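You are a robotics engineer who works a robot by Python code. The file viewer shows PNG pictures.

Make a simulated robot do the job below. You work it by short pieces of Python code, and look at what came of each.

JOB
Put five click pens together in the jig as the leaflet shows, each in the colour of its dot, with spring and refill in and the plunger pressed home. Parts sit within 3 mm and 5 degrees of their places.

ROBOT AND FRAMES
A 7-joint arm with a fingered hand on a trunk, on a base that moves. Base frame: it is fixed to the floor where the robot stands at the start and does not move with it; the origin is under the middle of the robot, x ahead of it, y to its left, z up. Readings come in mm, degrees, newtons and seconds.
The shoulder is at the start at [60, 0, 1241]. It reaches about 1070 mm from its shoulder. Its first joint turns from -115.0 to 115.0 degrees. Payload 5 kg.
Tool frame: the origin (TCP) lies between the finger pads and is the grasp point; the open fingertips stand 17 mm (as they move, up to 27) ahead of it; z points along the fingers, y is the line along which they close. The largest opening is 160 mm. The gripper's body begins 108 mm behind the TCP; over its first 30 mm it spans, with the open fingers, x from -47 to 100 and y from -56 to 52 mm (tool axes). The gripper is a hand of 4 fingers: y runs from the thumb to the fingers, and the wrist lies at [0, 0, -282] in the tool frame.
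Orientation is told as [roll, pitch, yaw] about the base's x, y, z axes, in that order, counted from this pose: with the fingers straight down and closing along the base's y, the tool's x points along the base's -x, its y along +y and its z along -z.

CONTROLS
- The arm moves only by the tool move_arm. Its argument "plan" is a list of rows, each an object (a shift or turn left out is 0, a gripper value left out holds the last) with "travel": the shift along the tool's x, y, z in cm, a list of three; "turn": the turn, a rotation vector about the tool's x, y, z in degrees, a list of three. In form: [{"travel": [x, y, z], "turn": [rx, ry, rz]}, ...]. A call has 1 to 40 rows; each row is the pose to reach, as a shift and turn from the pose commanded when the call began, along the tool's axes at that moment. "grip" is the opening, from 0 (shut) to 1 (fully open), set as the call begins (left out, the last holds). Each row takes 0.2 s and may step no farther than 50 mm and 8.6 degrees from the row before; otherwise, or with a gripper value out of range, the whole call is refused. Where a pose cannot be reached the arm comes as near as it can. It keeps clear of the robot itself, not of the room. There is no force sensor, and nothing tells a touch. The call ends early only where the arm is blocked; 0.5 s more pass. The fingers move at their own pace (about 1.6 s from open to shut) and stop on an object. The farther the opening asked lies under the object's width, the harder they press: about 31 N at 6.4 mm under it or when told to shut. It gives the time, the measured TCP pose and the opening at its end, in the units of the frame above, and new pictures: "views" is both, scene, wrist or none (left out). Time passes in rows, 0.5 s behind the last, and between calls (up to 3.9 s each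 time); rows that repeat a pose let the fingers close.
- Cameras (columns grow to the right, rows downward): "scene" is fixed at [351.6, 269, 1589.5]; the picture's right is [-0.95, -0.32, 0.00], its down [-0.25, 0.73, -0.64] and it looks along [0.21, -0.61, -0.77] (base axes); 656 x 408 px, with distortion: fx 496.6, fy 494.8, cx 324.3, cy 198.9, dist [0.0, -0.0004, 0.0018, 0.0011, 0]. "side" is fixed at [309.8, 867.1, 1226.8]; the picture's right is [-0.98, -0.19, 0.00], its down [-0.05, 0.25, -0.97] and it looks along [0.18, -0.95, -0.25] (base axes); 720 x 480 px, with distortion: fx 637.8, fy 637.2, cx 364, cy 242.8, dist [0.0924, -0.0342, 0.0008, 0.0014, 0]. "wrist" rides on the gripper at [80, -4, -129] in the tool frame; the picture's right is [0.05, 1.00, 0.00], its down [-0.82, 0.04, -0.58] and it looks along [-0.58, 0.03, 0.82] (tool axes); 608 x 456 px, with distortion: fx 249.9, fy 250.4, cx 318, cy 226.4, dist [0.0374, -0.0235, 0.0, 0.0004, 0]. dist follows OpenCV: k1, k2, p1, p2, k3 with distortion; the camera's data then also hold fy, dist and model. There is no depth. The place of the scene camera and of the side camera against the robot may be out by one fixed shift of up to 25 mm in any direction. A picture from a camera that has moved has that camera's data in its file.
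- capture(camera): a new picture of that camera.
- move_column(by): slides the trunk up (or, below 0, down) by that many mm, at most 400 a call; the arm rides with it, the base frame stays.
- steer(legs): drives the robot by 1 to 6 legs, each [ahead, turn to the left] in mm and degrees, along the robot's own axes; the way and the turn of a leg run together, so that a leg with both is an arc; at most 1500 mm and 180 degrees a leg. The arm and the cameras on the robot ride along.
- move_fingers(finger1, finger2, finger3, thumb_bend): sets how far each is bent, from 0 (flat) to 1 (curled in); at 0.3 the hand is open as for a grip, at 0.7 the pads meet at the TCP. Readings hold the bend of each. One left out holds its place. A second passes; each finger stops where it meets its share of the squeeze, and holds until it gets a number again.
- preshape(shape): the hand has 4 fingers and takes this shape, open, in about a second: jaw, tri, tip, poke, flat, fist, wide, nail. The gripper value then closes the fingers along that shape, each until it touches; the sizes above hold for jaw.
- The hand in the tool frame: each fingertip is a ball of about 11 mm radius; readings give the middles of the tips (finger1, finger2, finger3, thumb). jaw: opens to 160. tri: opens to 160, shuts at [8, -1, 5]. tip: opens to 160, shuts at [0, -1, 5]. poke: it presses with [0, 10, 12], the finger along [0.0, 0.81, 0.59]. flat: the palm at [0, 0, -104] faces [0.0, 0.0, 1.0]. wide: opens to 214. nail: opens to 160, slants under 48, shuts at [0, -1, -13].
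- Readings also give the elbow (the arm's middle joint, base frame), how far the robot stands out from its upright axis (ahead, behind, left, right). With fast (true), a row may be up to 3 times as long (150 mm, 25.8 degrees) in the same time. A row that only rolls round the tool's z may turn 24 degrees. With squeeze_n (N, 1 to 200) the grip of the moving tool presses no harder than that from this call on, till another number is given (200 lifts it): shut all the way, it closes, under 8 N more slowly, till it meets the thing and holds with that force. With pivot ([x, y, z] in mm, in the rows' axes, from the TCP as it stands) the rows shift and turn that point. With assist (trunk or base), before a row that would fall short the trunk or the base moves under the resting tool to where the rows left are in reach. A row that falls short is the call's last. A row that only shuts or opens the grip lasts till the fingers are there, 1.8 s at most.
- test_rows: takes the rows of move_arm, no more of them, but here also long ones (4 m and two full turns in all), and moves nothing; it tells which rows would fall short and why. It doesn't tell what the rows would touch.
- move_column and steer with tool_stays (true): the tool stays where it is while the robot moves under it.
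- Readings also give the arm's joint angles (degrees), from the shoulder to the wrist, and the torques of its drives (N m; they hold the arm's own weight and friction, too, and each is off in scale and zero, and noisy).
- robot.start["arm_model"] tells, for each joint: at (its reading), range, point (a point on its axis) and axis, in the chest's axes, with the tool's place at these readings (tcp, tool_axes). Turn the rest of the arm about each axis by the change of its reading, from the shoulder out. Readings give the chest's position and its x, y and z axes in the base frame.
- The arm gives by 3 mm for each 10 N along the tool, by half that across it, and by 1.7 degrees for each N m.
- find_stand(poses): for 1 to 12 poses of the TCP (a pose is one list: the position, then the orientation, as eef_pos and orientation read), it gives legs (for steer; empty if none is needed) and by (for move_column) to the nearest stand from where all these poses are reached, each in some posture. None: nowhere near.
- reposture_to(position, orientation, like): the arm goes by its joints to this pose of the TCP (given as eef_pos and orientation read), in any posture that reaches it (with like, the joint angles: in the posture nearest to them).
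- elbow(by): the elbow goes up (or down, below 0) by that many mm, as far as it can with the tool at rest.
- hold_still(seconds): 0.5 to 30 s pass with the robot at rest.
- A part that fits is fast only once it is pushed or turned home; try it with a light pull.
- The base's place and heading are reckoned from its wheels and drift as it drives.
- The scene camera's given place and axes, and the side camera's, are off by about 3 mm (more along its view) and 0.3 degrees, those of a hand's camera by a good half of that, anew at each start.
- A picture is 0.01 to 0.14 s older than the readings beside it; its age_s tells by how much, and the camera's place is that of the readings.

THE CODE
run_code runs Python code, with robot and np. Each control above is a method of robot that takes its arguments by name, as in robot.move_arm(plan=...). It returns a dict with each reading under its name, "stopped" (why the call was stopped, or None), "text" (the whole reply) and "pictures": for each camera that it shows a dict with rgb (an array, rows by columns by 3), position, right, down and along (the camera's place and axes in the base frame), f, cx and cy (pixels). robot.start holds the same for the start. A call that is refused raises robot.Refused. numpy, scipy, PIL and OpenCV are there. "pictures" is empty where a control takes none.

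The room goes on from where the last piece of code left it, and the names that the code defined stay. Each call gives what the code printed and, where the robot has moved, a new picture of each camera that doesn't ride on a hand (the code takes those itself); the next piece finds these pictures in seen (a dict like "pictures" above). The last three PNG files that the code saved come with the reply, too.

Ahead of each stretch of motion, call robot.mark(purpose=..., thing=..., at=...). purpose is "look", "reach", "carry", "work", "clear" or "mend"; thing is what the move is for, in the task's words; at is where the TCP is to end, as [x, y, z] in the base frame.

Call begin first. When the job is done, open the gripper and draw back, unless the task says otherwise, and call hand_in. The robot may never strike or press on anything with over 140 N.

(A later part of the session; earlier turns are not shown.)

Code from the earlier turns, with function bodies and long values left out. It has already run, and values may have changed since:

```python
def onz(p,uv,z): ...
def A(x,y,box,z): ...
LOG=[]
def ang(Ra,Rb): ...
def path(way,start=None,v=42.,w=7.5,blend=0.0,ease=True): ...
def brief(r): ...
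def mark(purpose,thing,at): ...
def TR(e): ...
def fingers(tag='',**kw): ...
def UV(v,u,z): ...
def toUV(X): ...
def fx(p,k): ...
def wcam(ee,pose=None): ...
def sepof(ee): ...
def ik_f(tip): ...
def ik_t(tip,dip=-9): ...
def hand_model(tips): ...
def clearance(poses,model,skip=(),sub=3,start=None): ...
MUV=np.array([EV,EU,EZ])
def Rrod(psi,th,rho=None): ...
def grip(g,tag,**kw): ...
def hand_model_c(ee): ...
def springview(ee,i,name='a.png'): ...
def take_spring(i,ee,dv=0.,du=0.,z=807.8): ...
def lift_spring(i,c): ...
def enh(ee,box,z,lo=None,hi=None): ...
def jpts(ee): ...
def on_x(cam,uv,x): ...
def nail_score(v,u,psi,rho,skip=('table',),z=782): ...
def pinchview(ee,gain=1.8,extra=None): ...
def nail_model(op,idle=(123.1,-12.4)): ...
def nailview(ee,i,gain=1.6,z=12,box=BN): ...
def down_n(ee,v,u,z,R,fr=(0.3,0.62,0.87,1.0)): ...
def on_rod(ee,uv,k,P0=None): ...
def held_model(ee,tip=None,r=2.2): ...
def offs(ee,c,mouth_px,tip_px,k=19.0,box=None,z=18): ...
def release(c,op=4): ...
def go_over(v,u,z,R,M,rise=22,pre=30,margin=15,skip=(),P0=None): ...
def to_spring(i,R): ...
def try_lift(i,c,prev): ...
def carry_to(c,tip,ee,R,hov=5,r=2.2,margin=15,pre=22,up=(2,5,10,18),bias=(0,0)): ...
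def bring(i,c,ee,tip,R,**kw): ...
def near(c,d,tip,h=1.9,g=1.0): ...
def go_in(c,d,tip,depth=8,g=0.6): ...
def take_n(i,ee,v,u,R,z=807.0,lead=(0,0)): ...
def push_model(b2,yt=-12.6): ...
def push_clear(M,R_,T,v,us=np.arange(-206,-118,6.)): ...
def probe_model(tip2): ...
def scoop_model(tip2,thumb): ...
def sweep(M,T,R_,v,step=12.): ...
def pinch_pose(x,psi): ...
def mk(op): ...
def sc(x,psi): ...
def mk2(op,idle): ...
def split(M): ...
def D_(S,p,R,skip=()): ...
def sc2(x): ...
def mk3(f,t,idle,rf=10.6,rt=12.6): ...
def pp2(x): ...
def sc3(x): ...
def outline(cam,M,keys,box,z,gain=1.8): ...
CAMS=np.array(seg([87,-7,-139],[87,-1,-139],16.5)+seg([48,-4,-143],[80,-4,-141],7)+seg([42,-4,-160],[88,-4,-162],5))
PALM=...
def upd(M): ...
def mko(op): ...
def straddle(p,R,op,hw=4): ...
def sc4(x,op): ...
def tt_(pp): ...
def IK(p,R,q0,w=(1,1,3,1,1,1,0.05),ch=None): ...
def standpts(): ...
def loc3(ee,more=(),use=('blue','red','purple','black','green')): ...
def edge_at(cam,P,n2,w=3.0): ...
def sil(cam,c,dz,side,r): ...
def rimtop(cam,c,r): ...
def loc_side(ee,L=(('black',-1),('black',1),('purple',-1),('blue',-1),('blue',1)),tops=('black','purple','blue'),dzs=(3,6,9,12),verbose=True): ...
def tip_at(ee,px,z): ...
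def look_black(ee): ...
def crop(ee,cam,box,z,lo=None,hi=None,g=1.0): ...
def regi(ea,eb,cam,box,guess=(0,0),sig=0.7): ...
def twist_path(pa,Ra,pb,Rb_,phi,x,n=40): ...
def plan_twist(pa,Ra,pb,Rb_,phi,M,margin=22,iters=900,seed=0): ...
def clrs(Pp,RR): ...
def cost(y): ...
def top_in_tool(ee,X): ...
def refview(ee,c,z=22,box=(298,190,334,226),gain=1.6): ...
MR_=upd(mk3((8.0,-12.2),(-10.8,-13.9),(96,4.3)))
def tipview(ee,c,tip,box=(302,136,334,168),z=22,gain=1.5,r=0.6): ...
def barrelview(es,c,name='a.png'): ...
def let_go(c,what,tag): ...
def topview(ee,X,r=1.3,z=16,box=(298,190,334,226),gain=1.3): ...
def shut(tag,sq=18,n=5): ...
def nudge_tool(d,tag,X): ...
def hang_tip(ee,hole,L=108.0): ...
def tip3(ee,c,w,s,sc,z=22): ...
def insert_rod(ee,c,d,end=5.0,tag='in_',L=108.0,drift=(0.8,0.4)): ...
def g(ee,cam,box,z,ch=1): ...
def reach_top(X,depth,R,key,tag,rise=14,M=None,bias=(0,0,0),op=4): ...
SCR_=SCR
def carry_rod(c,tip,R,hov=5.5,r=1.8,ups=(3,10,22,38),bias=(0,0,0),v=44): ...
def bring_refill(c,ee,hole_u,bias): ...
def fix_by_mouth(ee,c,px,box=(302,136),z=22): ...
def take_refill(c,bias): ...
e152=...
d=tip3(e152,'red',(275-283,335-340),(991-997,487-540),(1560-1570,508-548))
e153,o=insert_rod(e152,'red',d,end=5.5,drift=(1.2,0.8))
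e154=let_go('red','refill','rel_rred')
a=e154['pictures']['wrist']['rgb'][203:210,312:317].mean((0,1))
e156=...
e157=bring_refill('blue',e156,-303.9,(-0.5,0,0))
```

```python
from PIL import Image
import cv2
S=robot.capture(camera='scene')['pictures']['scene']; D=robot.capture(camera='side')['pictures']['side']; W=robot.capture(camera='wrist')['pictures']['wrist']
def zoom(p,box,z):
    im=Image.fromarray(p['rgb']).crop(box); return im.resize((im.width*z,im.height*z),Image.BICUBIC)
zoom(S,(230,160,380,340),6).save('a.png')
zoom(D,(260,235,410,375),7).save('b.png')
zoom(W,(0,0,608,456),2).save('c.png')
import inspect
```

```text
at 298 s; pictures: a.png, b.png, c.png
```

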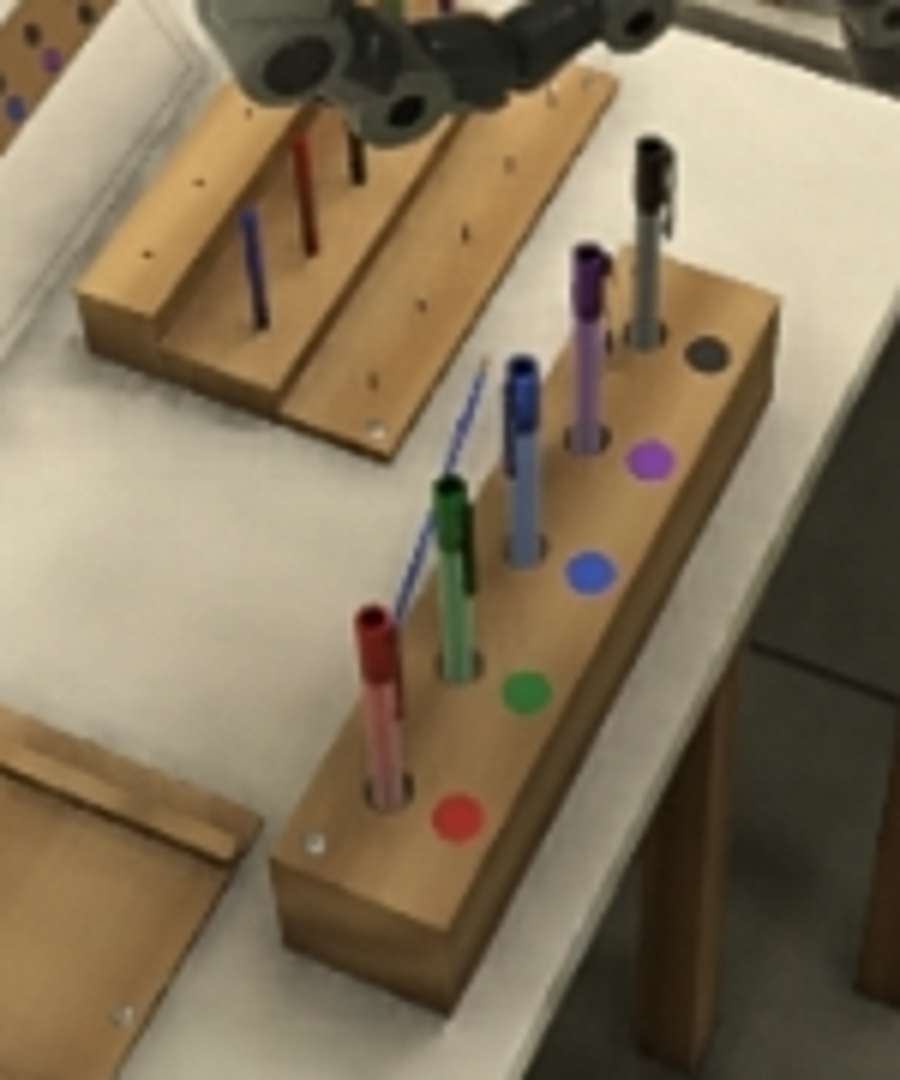

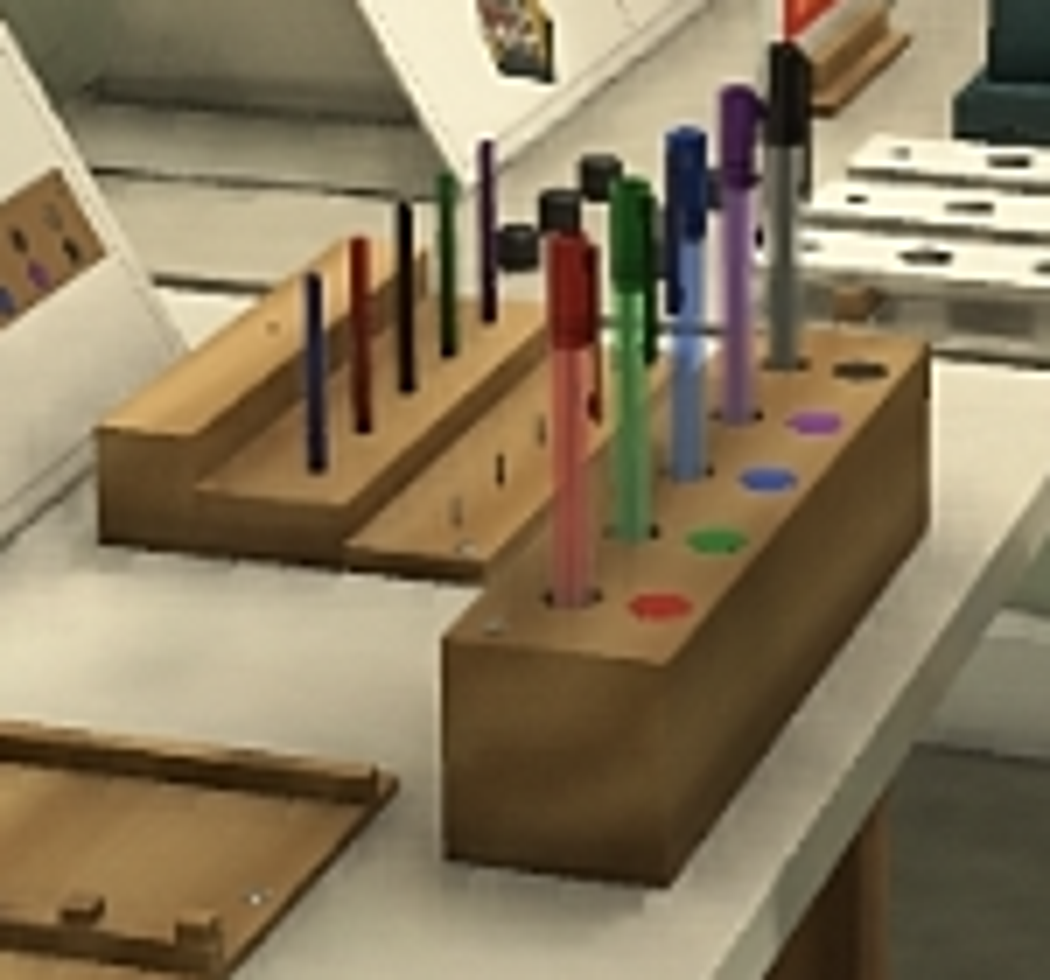

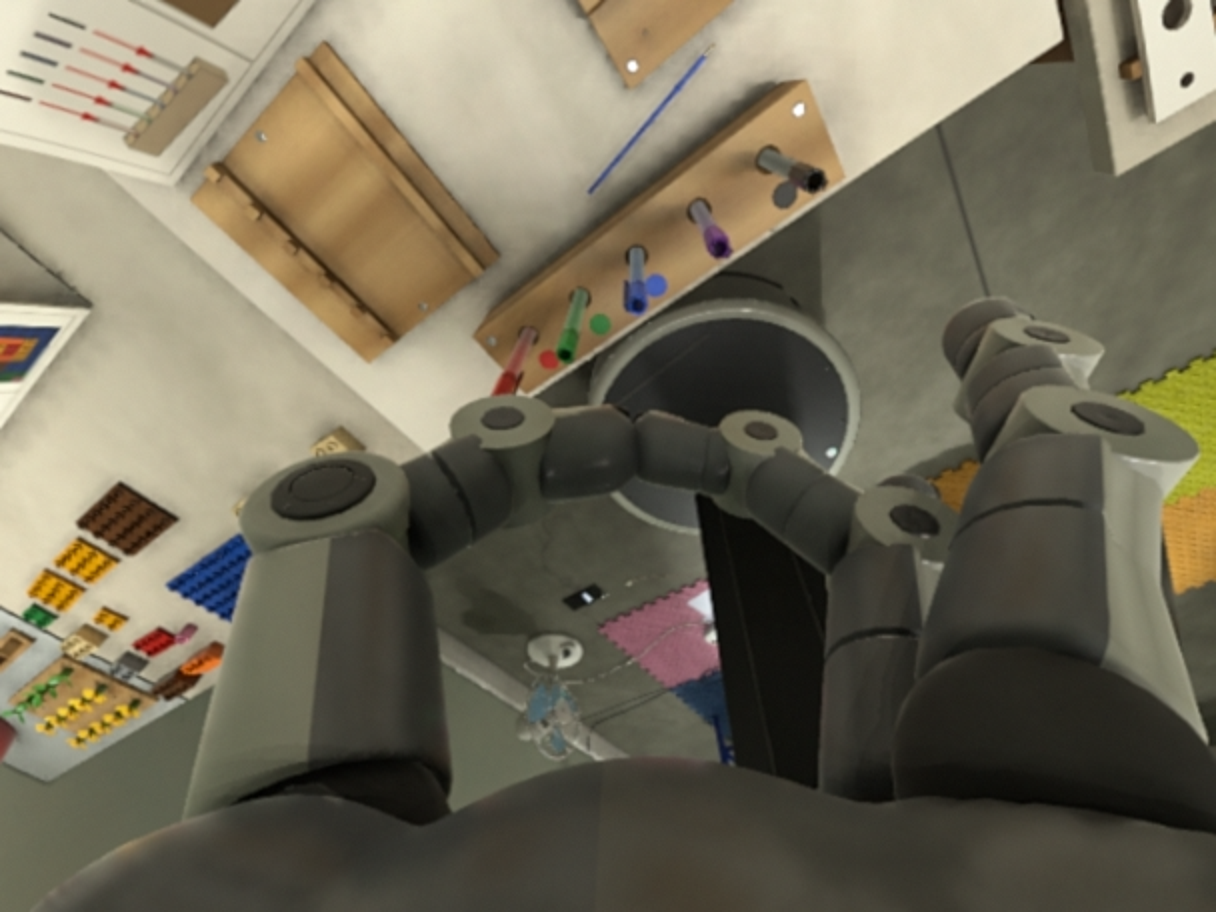

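```python
crop(e157,'wrist',(285,12,365,104),11).save('a.png')
print(e157.keys())
print(robot.start['arm_model'])
```

```text
dict_keys(['stopped', 'time', 'eef_pos', 'orientation', 'gripper_width', 'shape', 'bend', 'fingertips', 'joint angles', 'joint torques', 'elbow', "joints allow a turn about the tool's z of", 'trunk travel left (down, up)', 'robot x, y, heading', 'stands out', 'chest position', 'chest axes', 'pictures', 'tag', 'cmd', 'hm', 'pose', 'obs'])
{'at': [35.14, 42.62, -48.14, 86.13, 11.18, 78.39, 158.46], 'range': [[-112.0, 112.0], [-18.0, 155.0], [-147.0, 147.0], [2.0, 147.0], [-164.0, 164.0], [-164.0, 164.0], [-172.0, 172.0]], 'point': [[60.0, 0.1, -99.9], [60.0, 0.2, 0.1], [124.2, -45.1, 85.5], [273.1, -185.9, 266.9], [296.3, -314.1, 246.7], [299.1, -558.9, 139.5], [299.0, -558.9, 69.5]], 'axis': [[0.0, -0.0001, -1.0], [0.5756, 0.8177, -0.0001], [0.5537, -0.3897, 0.7359], [0.8323, 0.2302, -0.5043], [0.0103, -0.916, -0.4011], [0.8053, -0.3178, -0.5006], [-0.0005, 0.0, -1.0]], 'slides': [False, False, False, False, False, False, False], 'tcp': [298.9, -558.9, -142.3], 'tool_axes': [[-1.0, -0.0002, 0.0005], [-0.0002, 1.0, 0.0], [-0.0005, 0.0, -1.0]]}
at 298 s; pictures: a.png
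```

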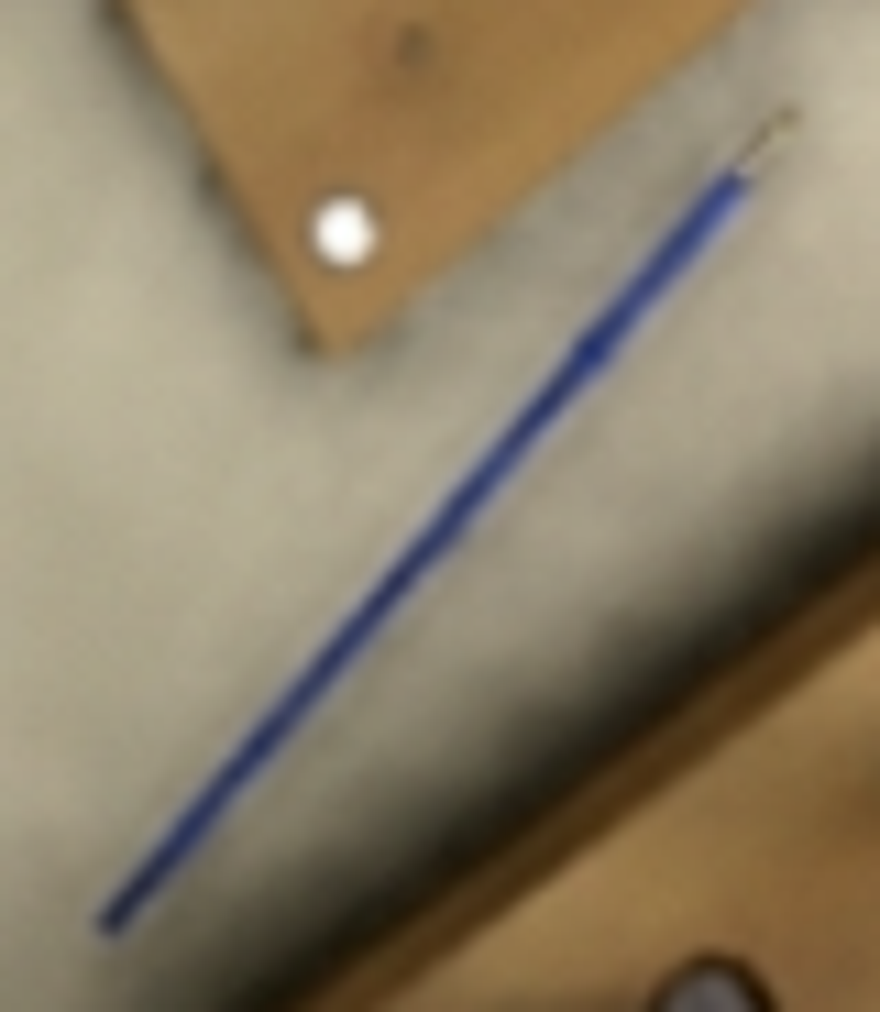

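```python
cam=wcam(e157)
for nm,px in (('back',(103,933)),('collar',(595,352)),('tube end',(737,178)),('tip',(795,108))):
    X=onz(cam,A(*px,(285,12),11),783.4);print(nm,np.round(toUV(X),1))
print('screw',np.round(toUV(onz(cam,A(343,232,(285,12),11),789)),1),[np.round(toUV(s),1) for s in SCR_])
Sx=fx(S,'S')
print('scene tip',np.round(toUV(onz(Sx,A(487,358,(230,160),6),783.4)),1),np.round(toUV(onz(Sx,A(398,622,(230,160),6),783.4)),1))
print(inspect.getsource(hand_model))
for k,v in MR_.items(): print(k,np.round(v[[0,len(v)//3,2*len(v)//3,-1]],0).tolist())
print(np.round(PALM,0).tolist());print(np.round(CAMS,0).tolist())
print([ (e['tag'],round(e['time']),e.get('shape')) for e in LOG][:200])
```

```text
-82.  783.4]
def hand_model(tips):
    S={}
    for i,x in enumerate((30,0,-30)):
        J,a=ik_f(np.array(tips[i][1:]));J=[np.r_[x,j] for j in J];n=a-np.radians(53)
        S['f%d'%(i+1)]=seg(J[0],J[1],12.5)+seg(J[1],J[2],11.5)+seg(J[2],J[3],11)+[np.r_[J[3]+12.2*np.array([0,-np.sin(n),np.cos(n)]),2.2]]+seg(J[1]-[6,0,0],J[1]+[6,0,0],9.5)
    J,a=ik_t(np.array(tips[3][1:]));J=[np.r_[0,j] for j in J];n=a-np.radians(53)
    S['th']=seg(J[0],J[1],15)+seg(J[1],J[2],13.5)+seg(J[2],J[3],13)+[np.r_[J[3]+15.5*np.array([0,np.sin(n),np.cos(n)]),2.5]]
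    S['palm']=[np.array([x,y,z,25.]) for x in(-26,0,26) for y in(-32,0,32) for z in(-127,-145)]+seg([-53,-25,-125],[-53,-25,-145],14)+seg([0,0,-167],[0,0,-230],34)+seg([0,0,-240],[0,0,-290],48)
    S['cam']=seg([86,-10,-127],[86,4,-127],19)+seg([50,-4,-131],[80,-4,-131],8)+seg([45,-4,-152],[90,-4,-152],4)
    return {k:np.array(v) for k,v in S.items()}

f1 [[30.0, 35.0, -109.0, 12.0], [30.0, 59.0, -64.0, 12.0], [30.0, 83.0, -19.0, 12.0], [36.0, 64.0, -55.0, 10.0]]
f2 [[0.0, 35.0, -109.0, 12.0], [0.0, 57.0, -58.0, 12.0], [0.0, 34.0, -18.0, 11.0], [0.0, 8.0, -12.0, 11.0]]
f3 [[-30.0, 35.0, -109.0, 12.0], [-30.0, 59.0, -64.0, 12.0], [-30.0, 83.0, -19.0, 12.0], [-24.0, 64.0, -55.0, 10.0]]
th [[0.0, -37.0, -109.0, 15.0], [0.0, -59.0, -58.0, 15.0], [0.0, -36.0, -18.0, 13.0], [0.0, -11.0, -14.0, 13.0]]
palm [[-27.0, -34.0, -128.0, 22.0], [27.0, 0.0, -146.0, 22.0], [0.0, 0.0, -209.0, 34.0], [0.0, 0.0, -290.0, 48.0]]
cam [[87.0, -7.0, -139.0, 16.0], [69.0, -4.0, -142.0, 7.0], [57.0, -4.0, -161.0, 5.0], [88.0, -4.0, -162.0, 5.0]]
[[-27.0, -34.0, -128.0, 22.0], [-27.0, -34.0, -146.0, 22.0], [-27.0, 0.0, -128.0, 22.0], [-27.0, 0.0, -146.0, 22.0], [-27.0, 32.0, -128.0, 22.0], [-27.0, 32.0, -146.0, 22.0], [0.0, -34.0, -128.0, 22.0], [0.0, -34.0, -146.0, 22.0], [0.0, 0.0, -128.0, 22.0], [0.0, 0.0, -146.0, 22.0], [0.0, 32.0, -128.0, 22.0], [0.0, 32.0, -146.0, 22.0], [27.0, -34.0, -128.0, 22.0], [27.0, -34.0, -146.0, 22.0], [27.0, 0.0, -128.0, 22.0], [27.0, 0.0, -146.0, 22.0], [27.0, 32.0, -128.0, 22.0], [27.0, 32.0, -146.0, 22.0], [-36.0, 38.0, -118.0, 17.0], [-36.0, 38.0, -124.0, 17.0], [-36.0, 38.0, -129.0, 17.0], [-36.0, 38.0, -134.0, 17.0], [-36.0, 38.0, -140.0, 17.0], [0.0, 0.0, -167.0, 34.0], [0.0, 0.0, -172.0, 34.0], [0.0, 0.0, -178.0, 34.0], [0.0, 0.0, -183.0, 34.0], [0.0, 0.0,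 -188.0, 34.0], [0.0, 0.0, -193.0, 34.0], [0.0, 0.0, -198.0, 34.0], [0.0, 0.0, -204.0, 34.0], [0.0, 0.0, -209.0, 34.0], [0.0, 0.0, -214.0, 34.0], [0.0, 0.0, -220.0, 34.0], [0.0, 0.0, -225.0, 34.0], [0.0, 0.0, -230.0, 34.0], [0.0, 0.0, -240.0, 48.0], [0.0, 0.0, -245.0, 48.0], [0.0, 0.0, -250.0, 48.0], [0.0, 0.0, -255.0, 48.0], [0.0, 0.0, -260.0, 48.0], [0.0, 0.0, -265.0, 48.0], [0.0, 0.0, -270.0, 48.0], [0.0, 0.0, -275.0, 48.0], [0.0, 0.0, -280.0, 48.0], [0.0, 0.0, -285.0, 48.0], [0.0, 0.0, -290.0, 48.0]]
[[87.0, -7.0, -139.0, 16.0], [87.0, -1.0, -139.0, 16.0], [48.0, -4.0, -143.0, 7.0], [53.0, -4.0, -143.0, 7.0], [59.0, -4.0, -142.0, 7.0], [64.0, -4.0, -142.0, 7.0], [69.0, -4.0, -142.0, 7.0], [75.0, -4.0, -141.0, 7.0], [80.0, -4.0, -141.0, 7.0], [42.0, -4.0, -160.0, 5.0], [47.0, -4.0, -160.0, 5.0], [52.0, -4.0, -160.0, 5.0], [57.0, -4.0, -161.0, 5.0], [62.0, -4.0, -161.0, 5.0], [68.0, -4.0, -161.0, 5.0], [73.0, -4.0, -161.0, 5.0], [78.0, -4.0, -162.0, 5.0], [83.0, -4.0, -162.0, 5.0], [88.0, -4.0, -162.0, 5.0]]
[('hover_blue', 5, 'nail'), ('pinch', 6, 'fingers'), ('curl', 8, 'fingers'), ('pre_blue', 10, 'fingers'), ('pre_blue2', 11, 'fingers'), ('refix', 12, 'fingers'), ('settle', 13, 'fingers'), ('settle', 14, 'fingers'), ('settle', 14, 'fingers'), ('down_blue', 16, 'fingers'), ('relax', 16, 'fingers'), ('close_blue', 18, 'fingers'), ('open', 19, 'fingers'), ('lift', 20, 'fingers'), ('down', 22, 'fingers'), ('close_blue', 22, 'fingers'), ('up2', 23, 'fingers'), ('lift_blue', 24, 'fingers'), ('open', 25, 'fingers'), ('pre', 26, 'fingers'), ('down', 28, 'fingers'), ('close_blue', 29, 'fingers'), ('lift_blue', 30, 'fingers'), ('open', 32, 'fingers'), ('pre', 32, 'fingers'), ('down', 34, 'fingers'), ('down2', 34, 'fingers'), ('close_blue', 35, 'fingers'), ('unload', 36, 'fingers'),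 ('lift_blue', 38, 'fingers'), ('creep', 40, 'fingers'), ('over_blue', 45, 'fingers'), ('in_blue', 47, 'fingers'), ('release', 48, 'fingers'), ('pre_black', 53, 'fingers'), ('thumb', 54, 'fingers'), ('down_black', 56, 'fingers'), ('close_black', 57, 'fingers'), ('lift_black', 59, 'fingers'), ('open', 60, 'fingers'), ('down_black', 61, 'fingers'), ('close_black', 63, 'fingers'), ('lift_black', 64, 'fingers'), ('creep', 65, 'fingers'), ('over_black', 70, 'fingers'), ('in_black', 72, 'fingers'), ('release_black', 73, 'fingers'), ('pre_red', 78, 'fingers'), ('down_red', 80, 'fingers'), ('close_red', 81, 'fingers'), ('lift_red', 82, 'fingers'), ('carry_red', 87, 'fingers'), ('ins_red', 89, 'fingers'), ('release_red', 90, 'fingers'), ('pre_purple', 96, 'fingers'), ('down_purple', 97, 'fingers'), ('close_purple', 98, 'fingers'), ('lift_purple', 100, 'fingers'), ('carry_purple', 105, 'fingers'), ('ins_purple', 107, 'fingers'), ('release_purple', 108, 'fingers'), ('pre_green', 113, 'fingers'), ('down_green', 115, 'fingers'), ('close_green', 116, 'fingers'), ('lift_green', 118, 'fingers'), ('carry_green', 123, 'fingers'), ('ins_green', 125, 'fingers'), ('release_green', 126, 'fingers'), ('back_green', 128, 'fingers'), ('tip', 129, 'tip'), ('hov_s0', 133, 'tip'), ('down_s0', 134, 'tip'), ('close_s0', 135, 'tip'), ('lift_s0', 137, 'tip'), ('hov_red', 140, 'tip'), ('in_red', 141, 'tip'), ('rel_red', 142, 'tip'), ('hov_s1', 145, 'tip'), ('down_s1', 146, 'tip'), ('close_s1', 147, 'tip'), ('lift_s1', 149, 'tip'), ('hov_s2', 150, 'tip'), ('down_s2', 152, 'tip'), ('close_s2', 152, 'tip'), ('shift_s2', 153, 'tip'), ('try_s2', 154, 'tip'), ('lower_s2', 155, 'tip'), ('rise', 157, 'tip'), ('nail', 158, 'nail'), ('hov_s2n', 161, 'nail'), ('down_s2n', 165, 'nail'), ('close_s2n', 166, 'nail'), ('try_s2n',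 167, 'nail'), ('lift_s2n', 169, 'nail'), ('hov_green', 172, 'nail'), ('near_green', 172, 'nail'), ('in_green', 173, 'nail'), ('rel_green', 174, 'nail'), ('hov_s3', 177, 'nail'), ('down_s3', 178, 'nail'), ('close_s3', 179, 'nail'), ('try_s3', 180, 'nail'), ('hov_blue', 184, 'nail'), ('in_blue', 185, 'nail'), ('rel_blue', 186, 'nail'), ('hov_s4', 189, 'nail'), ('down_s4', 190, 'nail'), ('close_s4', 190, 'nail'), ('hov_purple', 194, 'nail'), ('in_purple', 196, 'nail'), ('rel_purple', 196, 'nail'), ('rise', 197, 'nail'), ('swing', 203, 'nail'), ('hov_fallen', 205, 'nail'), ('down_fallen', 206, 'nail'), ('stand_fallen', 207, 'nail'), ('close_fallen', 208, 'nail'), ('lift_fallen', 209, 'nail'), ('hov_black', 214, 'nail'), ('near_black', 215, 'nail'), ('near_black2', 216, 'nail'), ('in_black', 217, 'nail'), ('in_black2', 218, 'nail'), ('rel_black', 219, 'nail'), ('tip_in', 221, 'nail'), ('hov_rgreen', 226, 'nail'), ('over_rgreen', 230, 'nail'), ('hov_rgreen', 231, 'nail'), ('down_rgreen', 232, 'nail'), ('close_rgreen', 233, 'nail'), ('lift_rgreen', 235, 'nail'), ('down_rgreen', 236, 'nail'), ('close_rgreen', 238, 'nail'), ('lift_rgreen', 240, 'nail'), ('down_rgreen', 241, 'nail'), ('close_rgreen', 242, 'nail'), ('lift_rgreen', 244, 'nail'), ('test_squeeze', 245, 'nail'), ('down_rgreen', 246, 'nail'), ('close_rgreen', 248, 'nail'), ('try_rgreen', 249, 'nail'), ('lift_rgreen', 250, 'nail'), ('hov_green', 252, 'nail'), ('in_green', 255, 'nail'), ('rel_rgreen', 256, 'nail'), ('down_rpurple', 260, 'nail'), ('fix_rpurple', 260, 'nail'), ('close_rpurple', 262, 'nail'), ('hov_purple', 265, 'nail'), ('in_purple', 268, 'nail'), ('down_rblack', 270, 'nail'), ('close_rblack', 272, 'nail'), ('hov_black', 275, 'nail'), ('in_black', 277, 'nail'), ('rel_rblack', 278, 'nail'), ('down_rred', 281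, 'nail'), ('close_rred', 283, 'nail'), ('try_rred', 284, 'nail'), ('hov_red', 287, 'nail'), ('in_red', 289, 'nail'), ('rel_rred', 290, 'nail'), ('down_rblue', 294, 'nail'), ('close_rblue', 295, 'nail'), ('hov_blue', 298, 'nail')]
at 298 s; pictures: none, as the robot has not moved
```

```python
cam=wcam(e157);RB={}
for nm,px in (('back',(103,933)),('collar',(595,352)),('tube end',(737,178)),('tip',(795,108))):
    X=onz(cam,A(*px,(285,12),11),783.4);print(nm,np.round(toUV(X),1));RB[nm]=X
print('screw',np.round(toUV(onz(cam,A(343,232,(285,12),11),789)),1),[np.round(toUV(s),1) for s in SCR_])
print('scene tip',np.round(toUV(onz(Sx,A(487,358,(230,160),6),783.4)),1),np.round(toUV(onz(Sx,A(398,622,(230,160),6),783.4)),1))
print(np.linalg.norm(RB['back']-RB['tip']))
for e in LOG:
    if e['tag'] in('down_fallen','stand_fallen','close_fallen','lift_fallen','hov_black','near_black','lift_red','carry_red','ins_red','close_red','down_red'):
        t,R=TR(e);print(e['tag'],round(e['time']),np.round(toUV(t),1),'x',np.round(MUV@R[:,0],2),'z',np.round(MUV@R[:,2],2),np.round(e['fingertips'],0).tolist(),np.round(e['bend'],2) if not isinstance(e['bend'],dict) else e['bend'],np.round(e['joint angles']))
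```

```text
back [ 42.6 -80.9 783.4]
collar [  56.7 -162.5  783.4]
tube end [  60.8 -183.3  783.4]
tip [  62.4 -191.5  783.4]
screw [  81.5 -145.1  789. ] [array([  80.9, -144.8,  789.3]), array([  81.5, -318.6,  789.3])]
scene tip [  61.3 -190.7  783.4] [ 41.1 -82.  783.4]
112.33727976886466
down_red 80 [116.4  61.9 806.1] x [-0.01 -0.98 -0.18] z [-0.04  0.18 -0.98] [[30.0, -21.0, -26.0], [-0.0, 22.0, 6.0], [-30.0, -19.0, -24.0], [-0.0, -13.0, 4.0]] [0.88 0.64 0.87 0.7 ] [ 41.  73.  45.  86. 144. -53.  40.]
close_red 81 [116.2  61.9 806.6] x [-0.01 -0.98 -0.17] z [-0.04  0.17 -0.98] [[30.0, -21.0, -26.0], [-0.0, 16.0, 8.0], [-30.0, -19.0, -24.0], [0.0, -13.0, 5.0]] [0.88 0.67 0.87 0.7 ] [ 41.  73.  45.  86. 143. -53.  40.]
lift_red 82 [116.4  61.3 830.8] x [-0.01 -0.98 -0.18] z [-0.04  0.18 -0.98] [[30.0, -21.0, -26.0], [-1.0, 16.0, 7.0], [-30.0, -19.0, -24.0], [0.0, -13.0, 5.0]] [0.88 0.67 0.87 0.7 ] [ 41.  70.  46.  88. 145. -55.  40.]
carry_red 87 [ -6.    4.1 927.5] x [0.23 0.04 0.97] z [ 0.97  0.05 -0.23] [[30.0, -21.0, -26.0], [-1.0, 16.0, 7.0], [-30.0, -19.0, -24.0], [0.0, -13.0, 5.0]] [0.88 0.67 0.87 0.7 ] [  41.   69.   10.  143.   11. -123.  107.]
ins_red 89 [-10.4   0.6 878.1] x [0.2  0.02 0.98] z [ 0.98  0.05 -0.2 ] [[30.0, -21.0, -26.0], [-1.0, 16.0, 7.0], [-30.0, -19.0, -24.0], [0.0, -13.0, 5.0]] [0.88 0.67 0.87 0.7 ] [  42.   79.    9.  136.   10. -127.  107.]
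down_fallen 206 [  99.  -187.7  788.8] x [-0.99  0.03  0.1 ] z [-0.1  -0.   -0.99] [[30.0, 124.0, -15.0], [0.0, 16.0, -11.0], [-31.0, 125.0, -14.0], [0.0, -18.0, -14.0]] [0.02 0.72 0.02 0.58] [  22.   68.   -9.   74.   -4.   52. -130.]
stand_fallen 207 [  98.2 -190.7  787.8] x [-0.99  0.03  0.1 ] z [-0.1  -0.   -0.99] [[30.0, 124.0, -15.0], [0.0, 16.0, -11.0], [-31.0, 125.0, -14.0], [0.0, -18.0, -14.0]] [0.02 0.72 0.02 0.58] [  23.   68.   -9.   73.   -5.   52. -130.]
close_fallen 208 [  98.4 -190.8  788.3] x [-0.99  0.03  0.1 ] z [-0.1  -0.   -0.99] [[29.0, 124.0, -14.0], [-0.0, 9.0, -12.0], [-30.0, 123.0, -13.0], [1.0, -12.0, -13.0]] [0.03 0.75 0.03 0.85] [  23.   68.   -9.   73.   -5.   52. -130.]
lift_fallen 209 [  97.4 -192.1  814.8] x [-0.99  0.03  0.1 ] z [-0.1  -0.   -0.99] [[30.0, 100.0, 2.0], [-0.0, 9.0, -12.0], [-30.0, 100.0, 2.0], [-0.0, -11.0, -14.0]] [0.23 0.75 0.22 0.85] [  23.   65.   -9.   75.   -6.   54. -130.]
hov_black 214 [  -0.4 -181.9  943.4] x [-0.1  -0.02 -1.  ] z [ 0.95  0.3  -0.1 ] [[30.0, 100.0, 2.0], [-0.0, 5.0, -12.0], [-30.0, 100.0, 2.0], [-0.0, -9.0, -14.0]] [0.23 0.76 0.22 0.85] [106.  80.  40. 119. -89. -49. -81.]
near_black 215 [   2.6 -180.5  938.9] x [-0.1  -0.02 -1.  ] z [ 0.95  0.3  -0.1 ] [[30.0, 104.0, 0.0], [0.0, 6.0, -11.0], [-30.0, 104.0, 0.0], [-0.0, -10.0, -14.0]] [0.2  0.76 0.19 0.84] [103.  79.  37. 118. -84. -54. -81.]
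hov_black 275 [  -1.2 -183.8 1042.3] x [ 0.79 -0.61  0.  ] z [ 0. -0. -1.] [[31.0, 95.0, 4.0], [-0.0, 8.0, -12.0], [-30.0, 94.0, 6.0], [0.0, -10.0, -14.0]] [0.27 0.75 0.27 0.85] [ 42.  28.  12. 105. -22.  56.  91.]
at 298 s; pictures: none, as the robot has not moved
```

```python
def L_(tag,k=-1): return [e for e in LOG if e['tag']==tag][k]
es=[e157,L_('down_rblue'),L_('close_rblue'),L_('stand_fallen'),L_('lift_fallen'),L_('hov_black',0)]
ims=[]
for e in es:
    ims.append(crop(e,'wrist',(268,188,368,252),8,0,200,0.7))
Sh=Image.new('RGB',(1600,512*3))
for i,im in enumerate(ims):Sh.paste(im,((i%2)*800,(i//2)*512))
Sh.save('a.png')
for e in LOG:
    if e['tag'].startswith(('close_','lift_fallen','hov_black','near_black','test_','try_','hov_blue','in_black')) and e['time']>160:
        print(e['tag'],round(e['time'],1),np.round(e['fingertips'][1],1),np.round(e['fingertips'][3],1),'sep %.1f'%sepof(e),round(e['gripper_width'],1),np.round(e['fingertips'][0],0))
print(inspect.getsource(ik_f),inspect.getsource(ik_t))
```

```text
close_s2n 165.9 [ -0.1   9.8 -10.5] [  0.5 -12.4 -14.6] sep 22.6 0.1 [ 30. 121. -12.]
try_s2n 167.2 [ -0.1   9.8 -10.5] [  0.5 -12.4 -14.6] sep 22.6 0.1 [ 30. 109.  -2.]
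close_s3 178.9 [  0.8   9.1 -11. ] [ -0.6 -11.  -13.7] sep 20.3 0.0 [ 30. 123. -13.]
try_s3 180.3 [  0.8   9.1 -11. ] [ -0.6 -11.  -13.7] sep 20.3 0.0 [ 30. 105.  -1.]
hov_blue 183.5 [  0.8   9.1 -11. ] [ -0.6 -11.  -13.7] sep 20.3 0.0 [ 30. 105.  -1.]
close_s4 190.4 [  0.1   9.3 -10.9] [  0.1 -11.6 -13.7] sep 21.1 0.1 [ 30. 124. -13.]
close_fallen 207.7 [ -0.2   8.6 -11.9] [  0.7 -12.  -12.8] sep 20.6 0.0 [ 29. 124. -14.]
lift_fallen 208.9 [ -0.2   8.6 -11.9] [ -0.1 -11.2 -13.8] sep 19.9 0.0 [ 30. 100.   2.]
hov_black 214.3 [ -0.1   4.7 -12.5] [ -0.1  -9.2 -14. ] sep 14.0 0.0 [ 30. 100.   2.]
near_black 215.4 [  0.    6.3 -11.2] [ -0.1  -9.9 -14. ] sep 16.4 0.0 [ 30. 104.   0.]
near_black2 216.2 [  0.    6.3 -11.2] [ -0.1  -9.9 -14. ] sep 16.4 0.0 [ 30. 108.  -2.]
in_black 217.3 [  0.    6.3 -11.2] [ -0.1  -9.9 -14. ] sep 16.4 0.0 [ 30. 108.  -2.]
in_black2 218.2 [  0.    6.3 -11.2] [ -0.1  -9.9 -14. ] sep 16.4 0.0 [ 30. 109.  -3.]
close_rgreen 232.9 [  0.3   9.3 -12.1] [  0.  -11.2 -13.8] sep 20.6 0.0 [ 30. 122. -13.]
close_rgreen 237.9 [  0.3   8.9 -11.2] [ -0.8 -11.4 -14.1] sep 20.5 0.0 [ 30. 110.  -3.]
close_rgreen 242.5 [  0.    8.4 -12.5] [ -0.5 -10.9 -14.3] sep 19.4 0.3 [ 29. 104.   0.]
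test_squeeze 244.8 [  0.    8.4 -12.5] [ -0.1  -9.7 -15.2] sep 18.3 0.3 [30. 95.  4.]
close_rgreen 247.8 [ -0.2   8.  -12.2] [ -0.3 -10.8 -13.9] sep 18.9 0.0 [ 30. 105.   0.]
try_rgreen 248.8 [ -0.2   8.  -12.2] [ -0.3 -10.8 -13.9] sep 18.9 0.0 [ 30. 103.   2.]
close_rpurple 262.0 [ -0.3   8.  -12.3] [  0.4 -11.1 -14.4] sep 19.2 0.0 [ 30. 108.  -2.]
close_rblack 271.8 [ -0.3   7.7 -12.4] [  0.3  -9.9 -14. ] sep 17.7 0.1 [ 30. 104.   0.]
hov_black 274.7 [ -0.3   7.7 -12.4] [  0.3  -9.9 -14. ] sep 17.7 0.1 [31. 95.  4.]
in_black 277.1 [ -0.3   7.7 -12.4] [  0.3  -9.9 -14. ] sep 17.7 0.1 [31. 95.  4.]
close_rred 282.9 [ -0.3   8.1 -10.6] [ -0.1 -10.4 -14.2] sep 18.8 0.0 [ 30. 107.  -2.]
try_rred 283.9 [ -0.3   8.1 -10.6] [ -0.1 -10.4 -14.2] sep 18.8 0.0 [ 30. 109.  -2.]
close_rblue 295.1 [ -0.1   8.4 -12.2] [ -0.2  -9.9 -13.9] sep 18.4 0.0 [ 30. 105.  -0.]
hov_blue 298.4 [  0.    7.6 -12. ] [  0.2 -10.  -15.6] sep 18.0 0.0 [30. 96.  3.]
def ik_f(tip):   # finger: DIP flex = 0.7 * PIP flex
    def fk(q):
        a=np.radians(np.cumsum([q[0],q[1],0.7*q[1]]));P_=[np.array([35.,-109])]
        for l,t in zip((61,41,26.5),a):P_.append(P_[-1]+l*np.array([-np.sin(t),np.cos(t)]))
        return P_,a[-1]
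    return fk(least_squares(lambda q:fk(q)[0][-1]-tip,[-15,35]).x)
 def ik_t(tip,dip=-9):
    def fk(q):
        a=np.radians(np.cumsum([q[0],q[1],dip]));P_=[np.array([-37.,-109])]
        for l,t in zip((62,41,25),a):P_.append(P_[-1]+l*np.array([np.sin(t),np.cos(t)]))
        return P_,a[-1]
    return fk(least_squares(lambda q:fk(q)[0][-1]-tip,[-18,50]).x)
at 298 s; pictures: a.png
```

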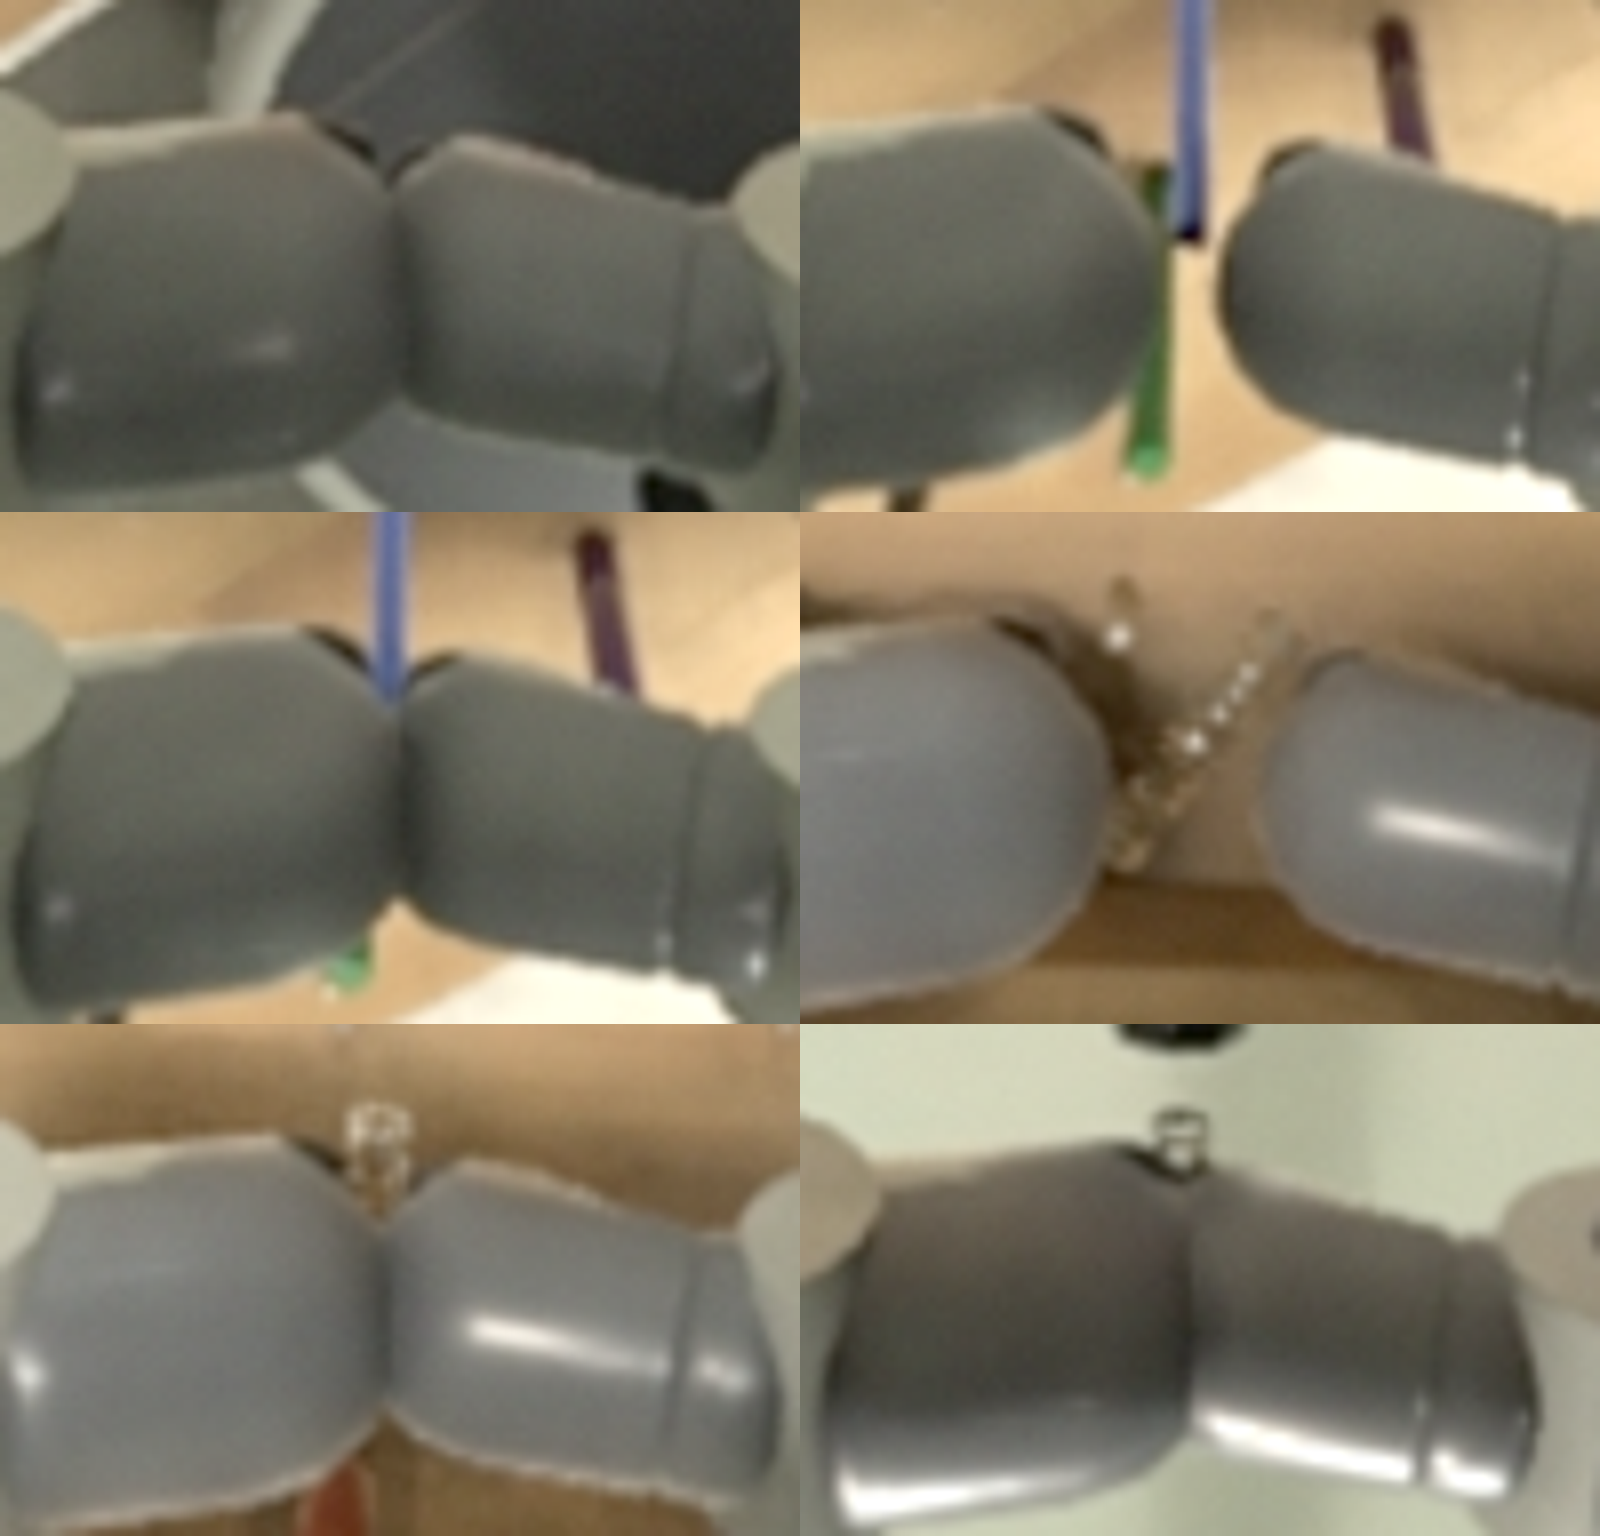

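```python
mark('mend','blue refill',UV(108,-93,820))
e158=fingers('thumb_out',finger1=0.88,finger2=0.88,finger3=0.88,thumb_bend=0.38)
print(e158['text'] if 'text' in e158 else '')
```

```text
t 299.7 pos [519.1, -199.8, 1042.7] ori [0.0, 0.1, 136.5] w 108.0 stop None | cmd [ 518.8 -199.1 1042.4] dR 0.27
   tips [[30.4, 67.4, 12.4], [0.0, -8.1, -19.9], [-29.8, 65.8, 12.6], [0.5, -51.5, 3.3]] bend [0.41, 0.82, 0.41, 0.5] q [34.5, 24.5, 13.2, 110.9, -21.6, 52.8, 102.4]
at 300 s; pictures: scene, side
```

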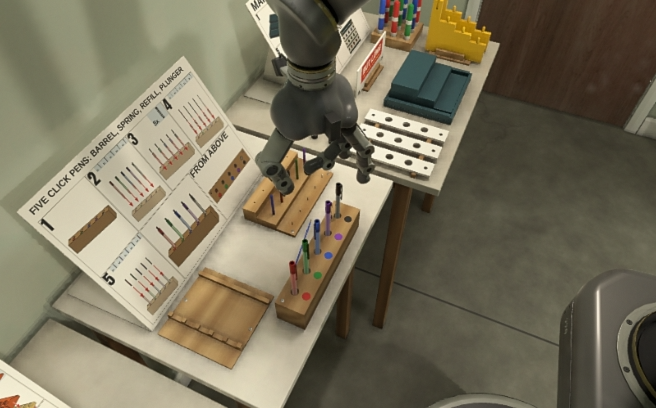

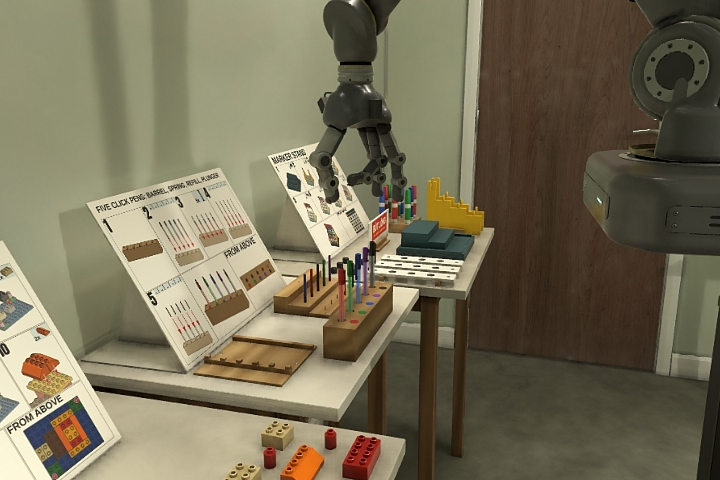

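```python
tb=sorted({(round(e['bend'][3],2),round(e['fingertips'][3][1]),round(e['fingertips'][3][2])) for e in LOG if e.get('shape') in('fingers','tip')});print(tb)
fb=sorted({(round(e['bend'][i],2),round(e['fingertips'][i][1]),round(e['fingertips'][i][2])) for e in LOG for i in (0,1) if e.get('shape') in('fingers','tip')});print(fb)
TH=np.array([0,-77,9.]);MT=upd(hand_model([[30,-21,-26],[0,-21,-26],[-30,-21,-26],TH]))
print(ik_t(TH[1:]))
for psi in (90,105,120,135,150):
  for rho in (0,5,-5):
    R=Rrod(psi,0,rho);p=UV(38,-119,795)-R@TH
    print(psi,rho,np.round(toUV(p)),np.round(MUV@R[:,2],2),end=' ');clearance([(p,R)],MT,skip=('table',),start=(p,R),sub=1)
```

```text
[(0.31, -89, 6), (0.39, -17, 1), (0.5, -52, 3), (0.67, -19, 4), (0.67, -18, 3), (0.67, -18, 4), (0.67, -11, -3), (0.68, -18, 4), (0.68, -18, 6), (0.68, -17, 4), (0.68, -12, 0), (0.69, -15, 4), (0.69, -14, 4), (0.69, -13, 4), (0.69, -10, -5), (0.7, -14, 4), (0.7, -13, 4), (0.7, -13, 5), (0.7, -12, 3), (0.7, -12, 4), (0.7, -11, 4), (0.7, -9, 3)]
[(0.01, 125, -14), (0.02, 124, -15), (0.02, 125, -15), (0.04, 122, -11), (0.05, 119, -9), (0.08, 116, -7), (0.09, 116, -7), (0.09, 117, -9), (0.09, 117, -8), (0.12, 113, -6), (0.17, 107, -1), (0.18, 106, -1), (0.31, 89, 8), (0.39, 69, 14), (0.41, 67, 12), (0.63, 25, 5), (0.63, 25, 6), (0.64, 21, 6), (0.64, 22, 6), (0.64, 22, 7), (0.64, 23, 6), (0.65, 19, 7), (0.65, 20, 6), (0.65, 21, 5), (0.65, 21, 6), (0.65, 21, 7), (0.66, 17, 9), (0.66, 18, 6), (0.66, 18, 7), (0.66, 18, 8), (0.67, 15, 8), (0.67, 16, 6), (0.67, 16, 7), (0.67, 16, 8), (0.68, 14, 6), (0.68, 14, 8), (0.68, 15, 6), (0.68, 16, 5), (0.69, 14, 5), (0.7, 10, 5), (0.7, 11, 6), (0.7, 12, 5), (0.71, 7, 5), (0.71, 12, -1), (0.72, 8, 4), (0.73, 4, 2), (0.73, 5, 1), (0.82, -8, -20), (0.85, -21, -16), (0.87,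 -20, -25), (0.87, -20, -24), (0.87, -19, -24), (0.88, -21, -26), (0.88, -20, -25), (0.89, -20, -29), (0.91, -26, -31), (0.96, -25, -44)]
([array([ -37., -109.]), array([-69.85203547, -56.41916922]), array([-71.87535894, -15.4691245 ]), array([-77.,   9.])], np.float64(-0.20644903818901716))
90 0 [ 115. -119.  804.] [ 0.  0. -1.]   clear: [('f3-p_blue', -3.4, 0), ('th-jig', -0.5, 0), ('f3-st2', 15.5, 0), ('f2-st2', 18.5, 0), ('f3-st3', 20.0, 0), ('f3-pin0', 21.5, 0)]
90 5 [ 115. -119.  797.] [-0.09  0.   -1.  ]   clear: [('f3-p_blue', -3.5, 0), ('th-jig', -1.0, 0), ('f3-st2', 8.2, 0), ('f3-st3', 10.2, 0), ('f2-st2', 12.1, 0), ('f2-st3', 13.8, 0)]
90 -5 [ 114. -119.  811.] [ 0.09 -0.   -1.  ]   clear: [('f3-p_blue', -3.4, 0), ('th-jig', 0.1, 0), ('f3-st2', 22.6, 0), ('th-b_purple', 24.0, 0), ('th-st1', 24.4, 0), ('f2-st2', 25.0, 0)]
105 0 [112. -99. 804.] [ 0.  0. -1.]   clear: [('th-jig', -0.1, 0), ('f3-st2', 16.1, 0), ('f3-st3', 18.8, 0), ('f3-p_blue', 19.4, 0), ('th-st1', 24.4, 0), ('f3-st1', 28.4, 0)]
105 5 [113. -99. 797.] [-0.08 -0.02 -1.  ]   clear: [('th-jig', -0.6, 0), ('f3-st2', 9.1, 0), ('f3-st3', 10.9, 0), ('f3-p_blue', 19.7, 0), ('f3-st1', 21.3, 0), ('th-st1', 24.4, 0)]
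105 -5 [111. -99. 811.] [ 0.08  0.02 -1.  ]   clear: [('th-jig', 0.6, 0), ('f3-p_blue', 19.3, 0), ('f3-st2', 22.9, 0), ('th-b_purple', 24.1, 0), ('th-st1', 24.4, 0), ('th-clip_purple', 26.5, 0)]
120 0 [105. -81. 804.] [ 0.  0. -1.]   clear: [('th-jig', 1.4, 0), ('f3-st2', 23.7, 0), ('th-st1', 24.4, 0), ('th-b_purple', 29.8, 0), ('th-b_blue', 30.2, 0), ('th-clip_blue', 31.8, 0)]
120 5 [105. -80. 797.] [-0.08 -0.04 -1.  ]   clear: [('th-jig', 0.9, 0), ('f3-st2', 19.6, 0), ('th-st1', 24.4, 0), ('f3-st1', 28.3, 0), ('f3-st3', 31.0, 0), ('th-b_blue', 33.1, 0)]
120 -5 [104. -81. 811.] [ 0.08  0.04 -1.  ]   clear: [('th-jig', 1.9, 0), ('palm-clip_blue', 23.4, 0), ('th-b_purple', 24.1, 0), ('th-st1', 24.4, 0), ('palm-b_blue', 26.2, 0), ('th-clip_purple', 26.5, 0)]
135 0 [ 92. -65. 804.] [ 0.  0. -1.]   clear: [('th-jig', 3.0, 0), ('cam-clip_red', 7.6, 0), ('cam-b_red', 9.9, 0), ('f1-jig', 23.4, 0), ('th-st1', 24.4, 0), ('cam-clip_green', 24.4, 0)]
135 5 [ 93. -64. 797.] [-0.06 -0.06 -1.  ]   clear: [('th-jig', 3.0, 0), ('cam-clip_red', 11.8, 0), ('cam-b_red', 14.5, 0), ('th-st1', 24.4, 0), ('f1-jig', 25.4, 0), ('palm-clip_green', 30.0, 0)]
135 -5 [ 92. -65. 811.] [ 0.06  0.06 -1.  ]   clear: [('th-jig', 3.0, 0), ('cam-clip_red', 9.0, 0), ('cam-b_red', 10.9, 0), ('palm-clip_blue', 14.0, 0), ('cam-clip_green', 15.7, 0), ('palm-b_blue', 16.8, 0)]
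150 0 [ 76. -52. 804.] [ 0.  0. -1.]   clear: [('cam-clip_red', -2.3, 0), ('cam-b_red', -1.7, 0), ('th-jig', 3.0, 0), ('f1-jig', 7.0, 0), ('cam-clip_green', 10.9, 0), ('palm-clip_green', 13.0, 0)]
150 5 [ 77. -52. 797.] [-0.04 -0.08 -1.  ]   clear: [('cam-clip_red', -9.7, 0), ('cam-b_red', -9.3, 0), ('th-jig', 3.0, 0), ('f1-jig', 8.4, 0), ('palm-clip_green', 14.1, 0), ('palm-b_green', 16.9, 0)]
150 -5 [ 76. -53. 811.] [ 0.04  0.08 -1.  ]   clear: [('th-jig', 3.0, 0), ('palm-clip_blue', 4.0, 0), ('f1-jig', 5.4, 0), ('palm-b_blue', 6.7, 0), ('cam-clip_green', 7.6, 0), ('cam-clip_red', 8.1, 0)]
at 300 s; pictures: none, as the robot has not moved
```

```python
RT=Rrod(125,0,0);p1=UV(44,-121,782+13+45)-RT@TH
Rm=Rrod(40,0,0)
MT2=dict(MT);MT2['sw']=np.array([[x,y,z,11] for x in(-30,30) for y,z in((67,13),(45,15),(20,8),(0,0))])
pm=UV(60,-85,1010)
way=[(pm,Rm),(p1+[0,0,105],Rrod(110,0,0)),(p1+[0,0,40],RT,30),(p1,RT,16)]
ps=path(way,v=34,w=13)
print(len(ps),max(ang(a[1],b[1]) for a,b in zip(ps,ps[1:])))
ps=path(way,v=34,w=8)
print(len(ps));clearance(ps,MT2);print(tt_(ps))
```

```text
18 12.274509803921582
25
  clear: [('th-jig', 8.0, 24), ('th-clip_blue', 14.2, 19), ('th-b_blue', 15.5, 18), ('th-clip_purple', 22.2, 20), ('th-b_purple', 25.0, 20), ('th-clip_green', 29.5, 16)]
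every row is in reach
at 300 s; pictures: scene, side
```

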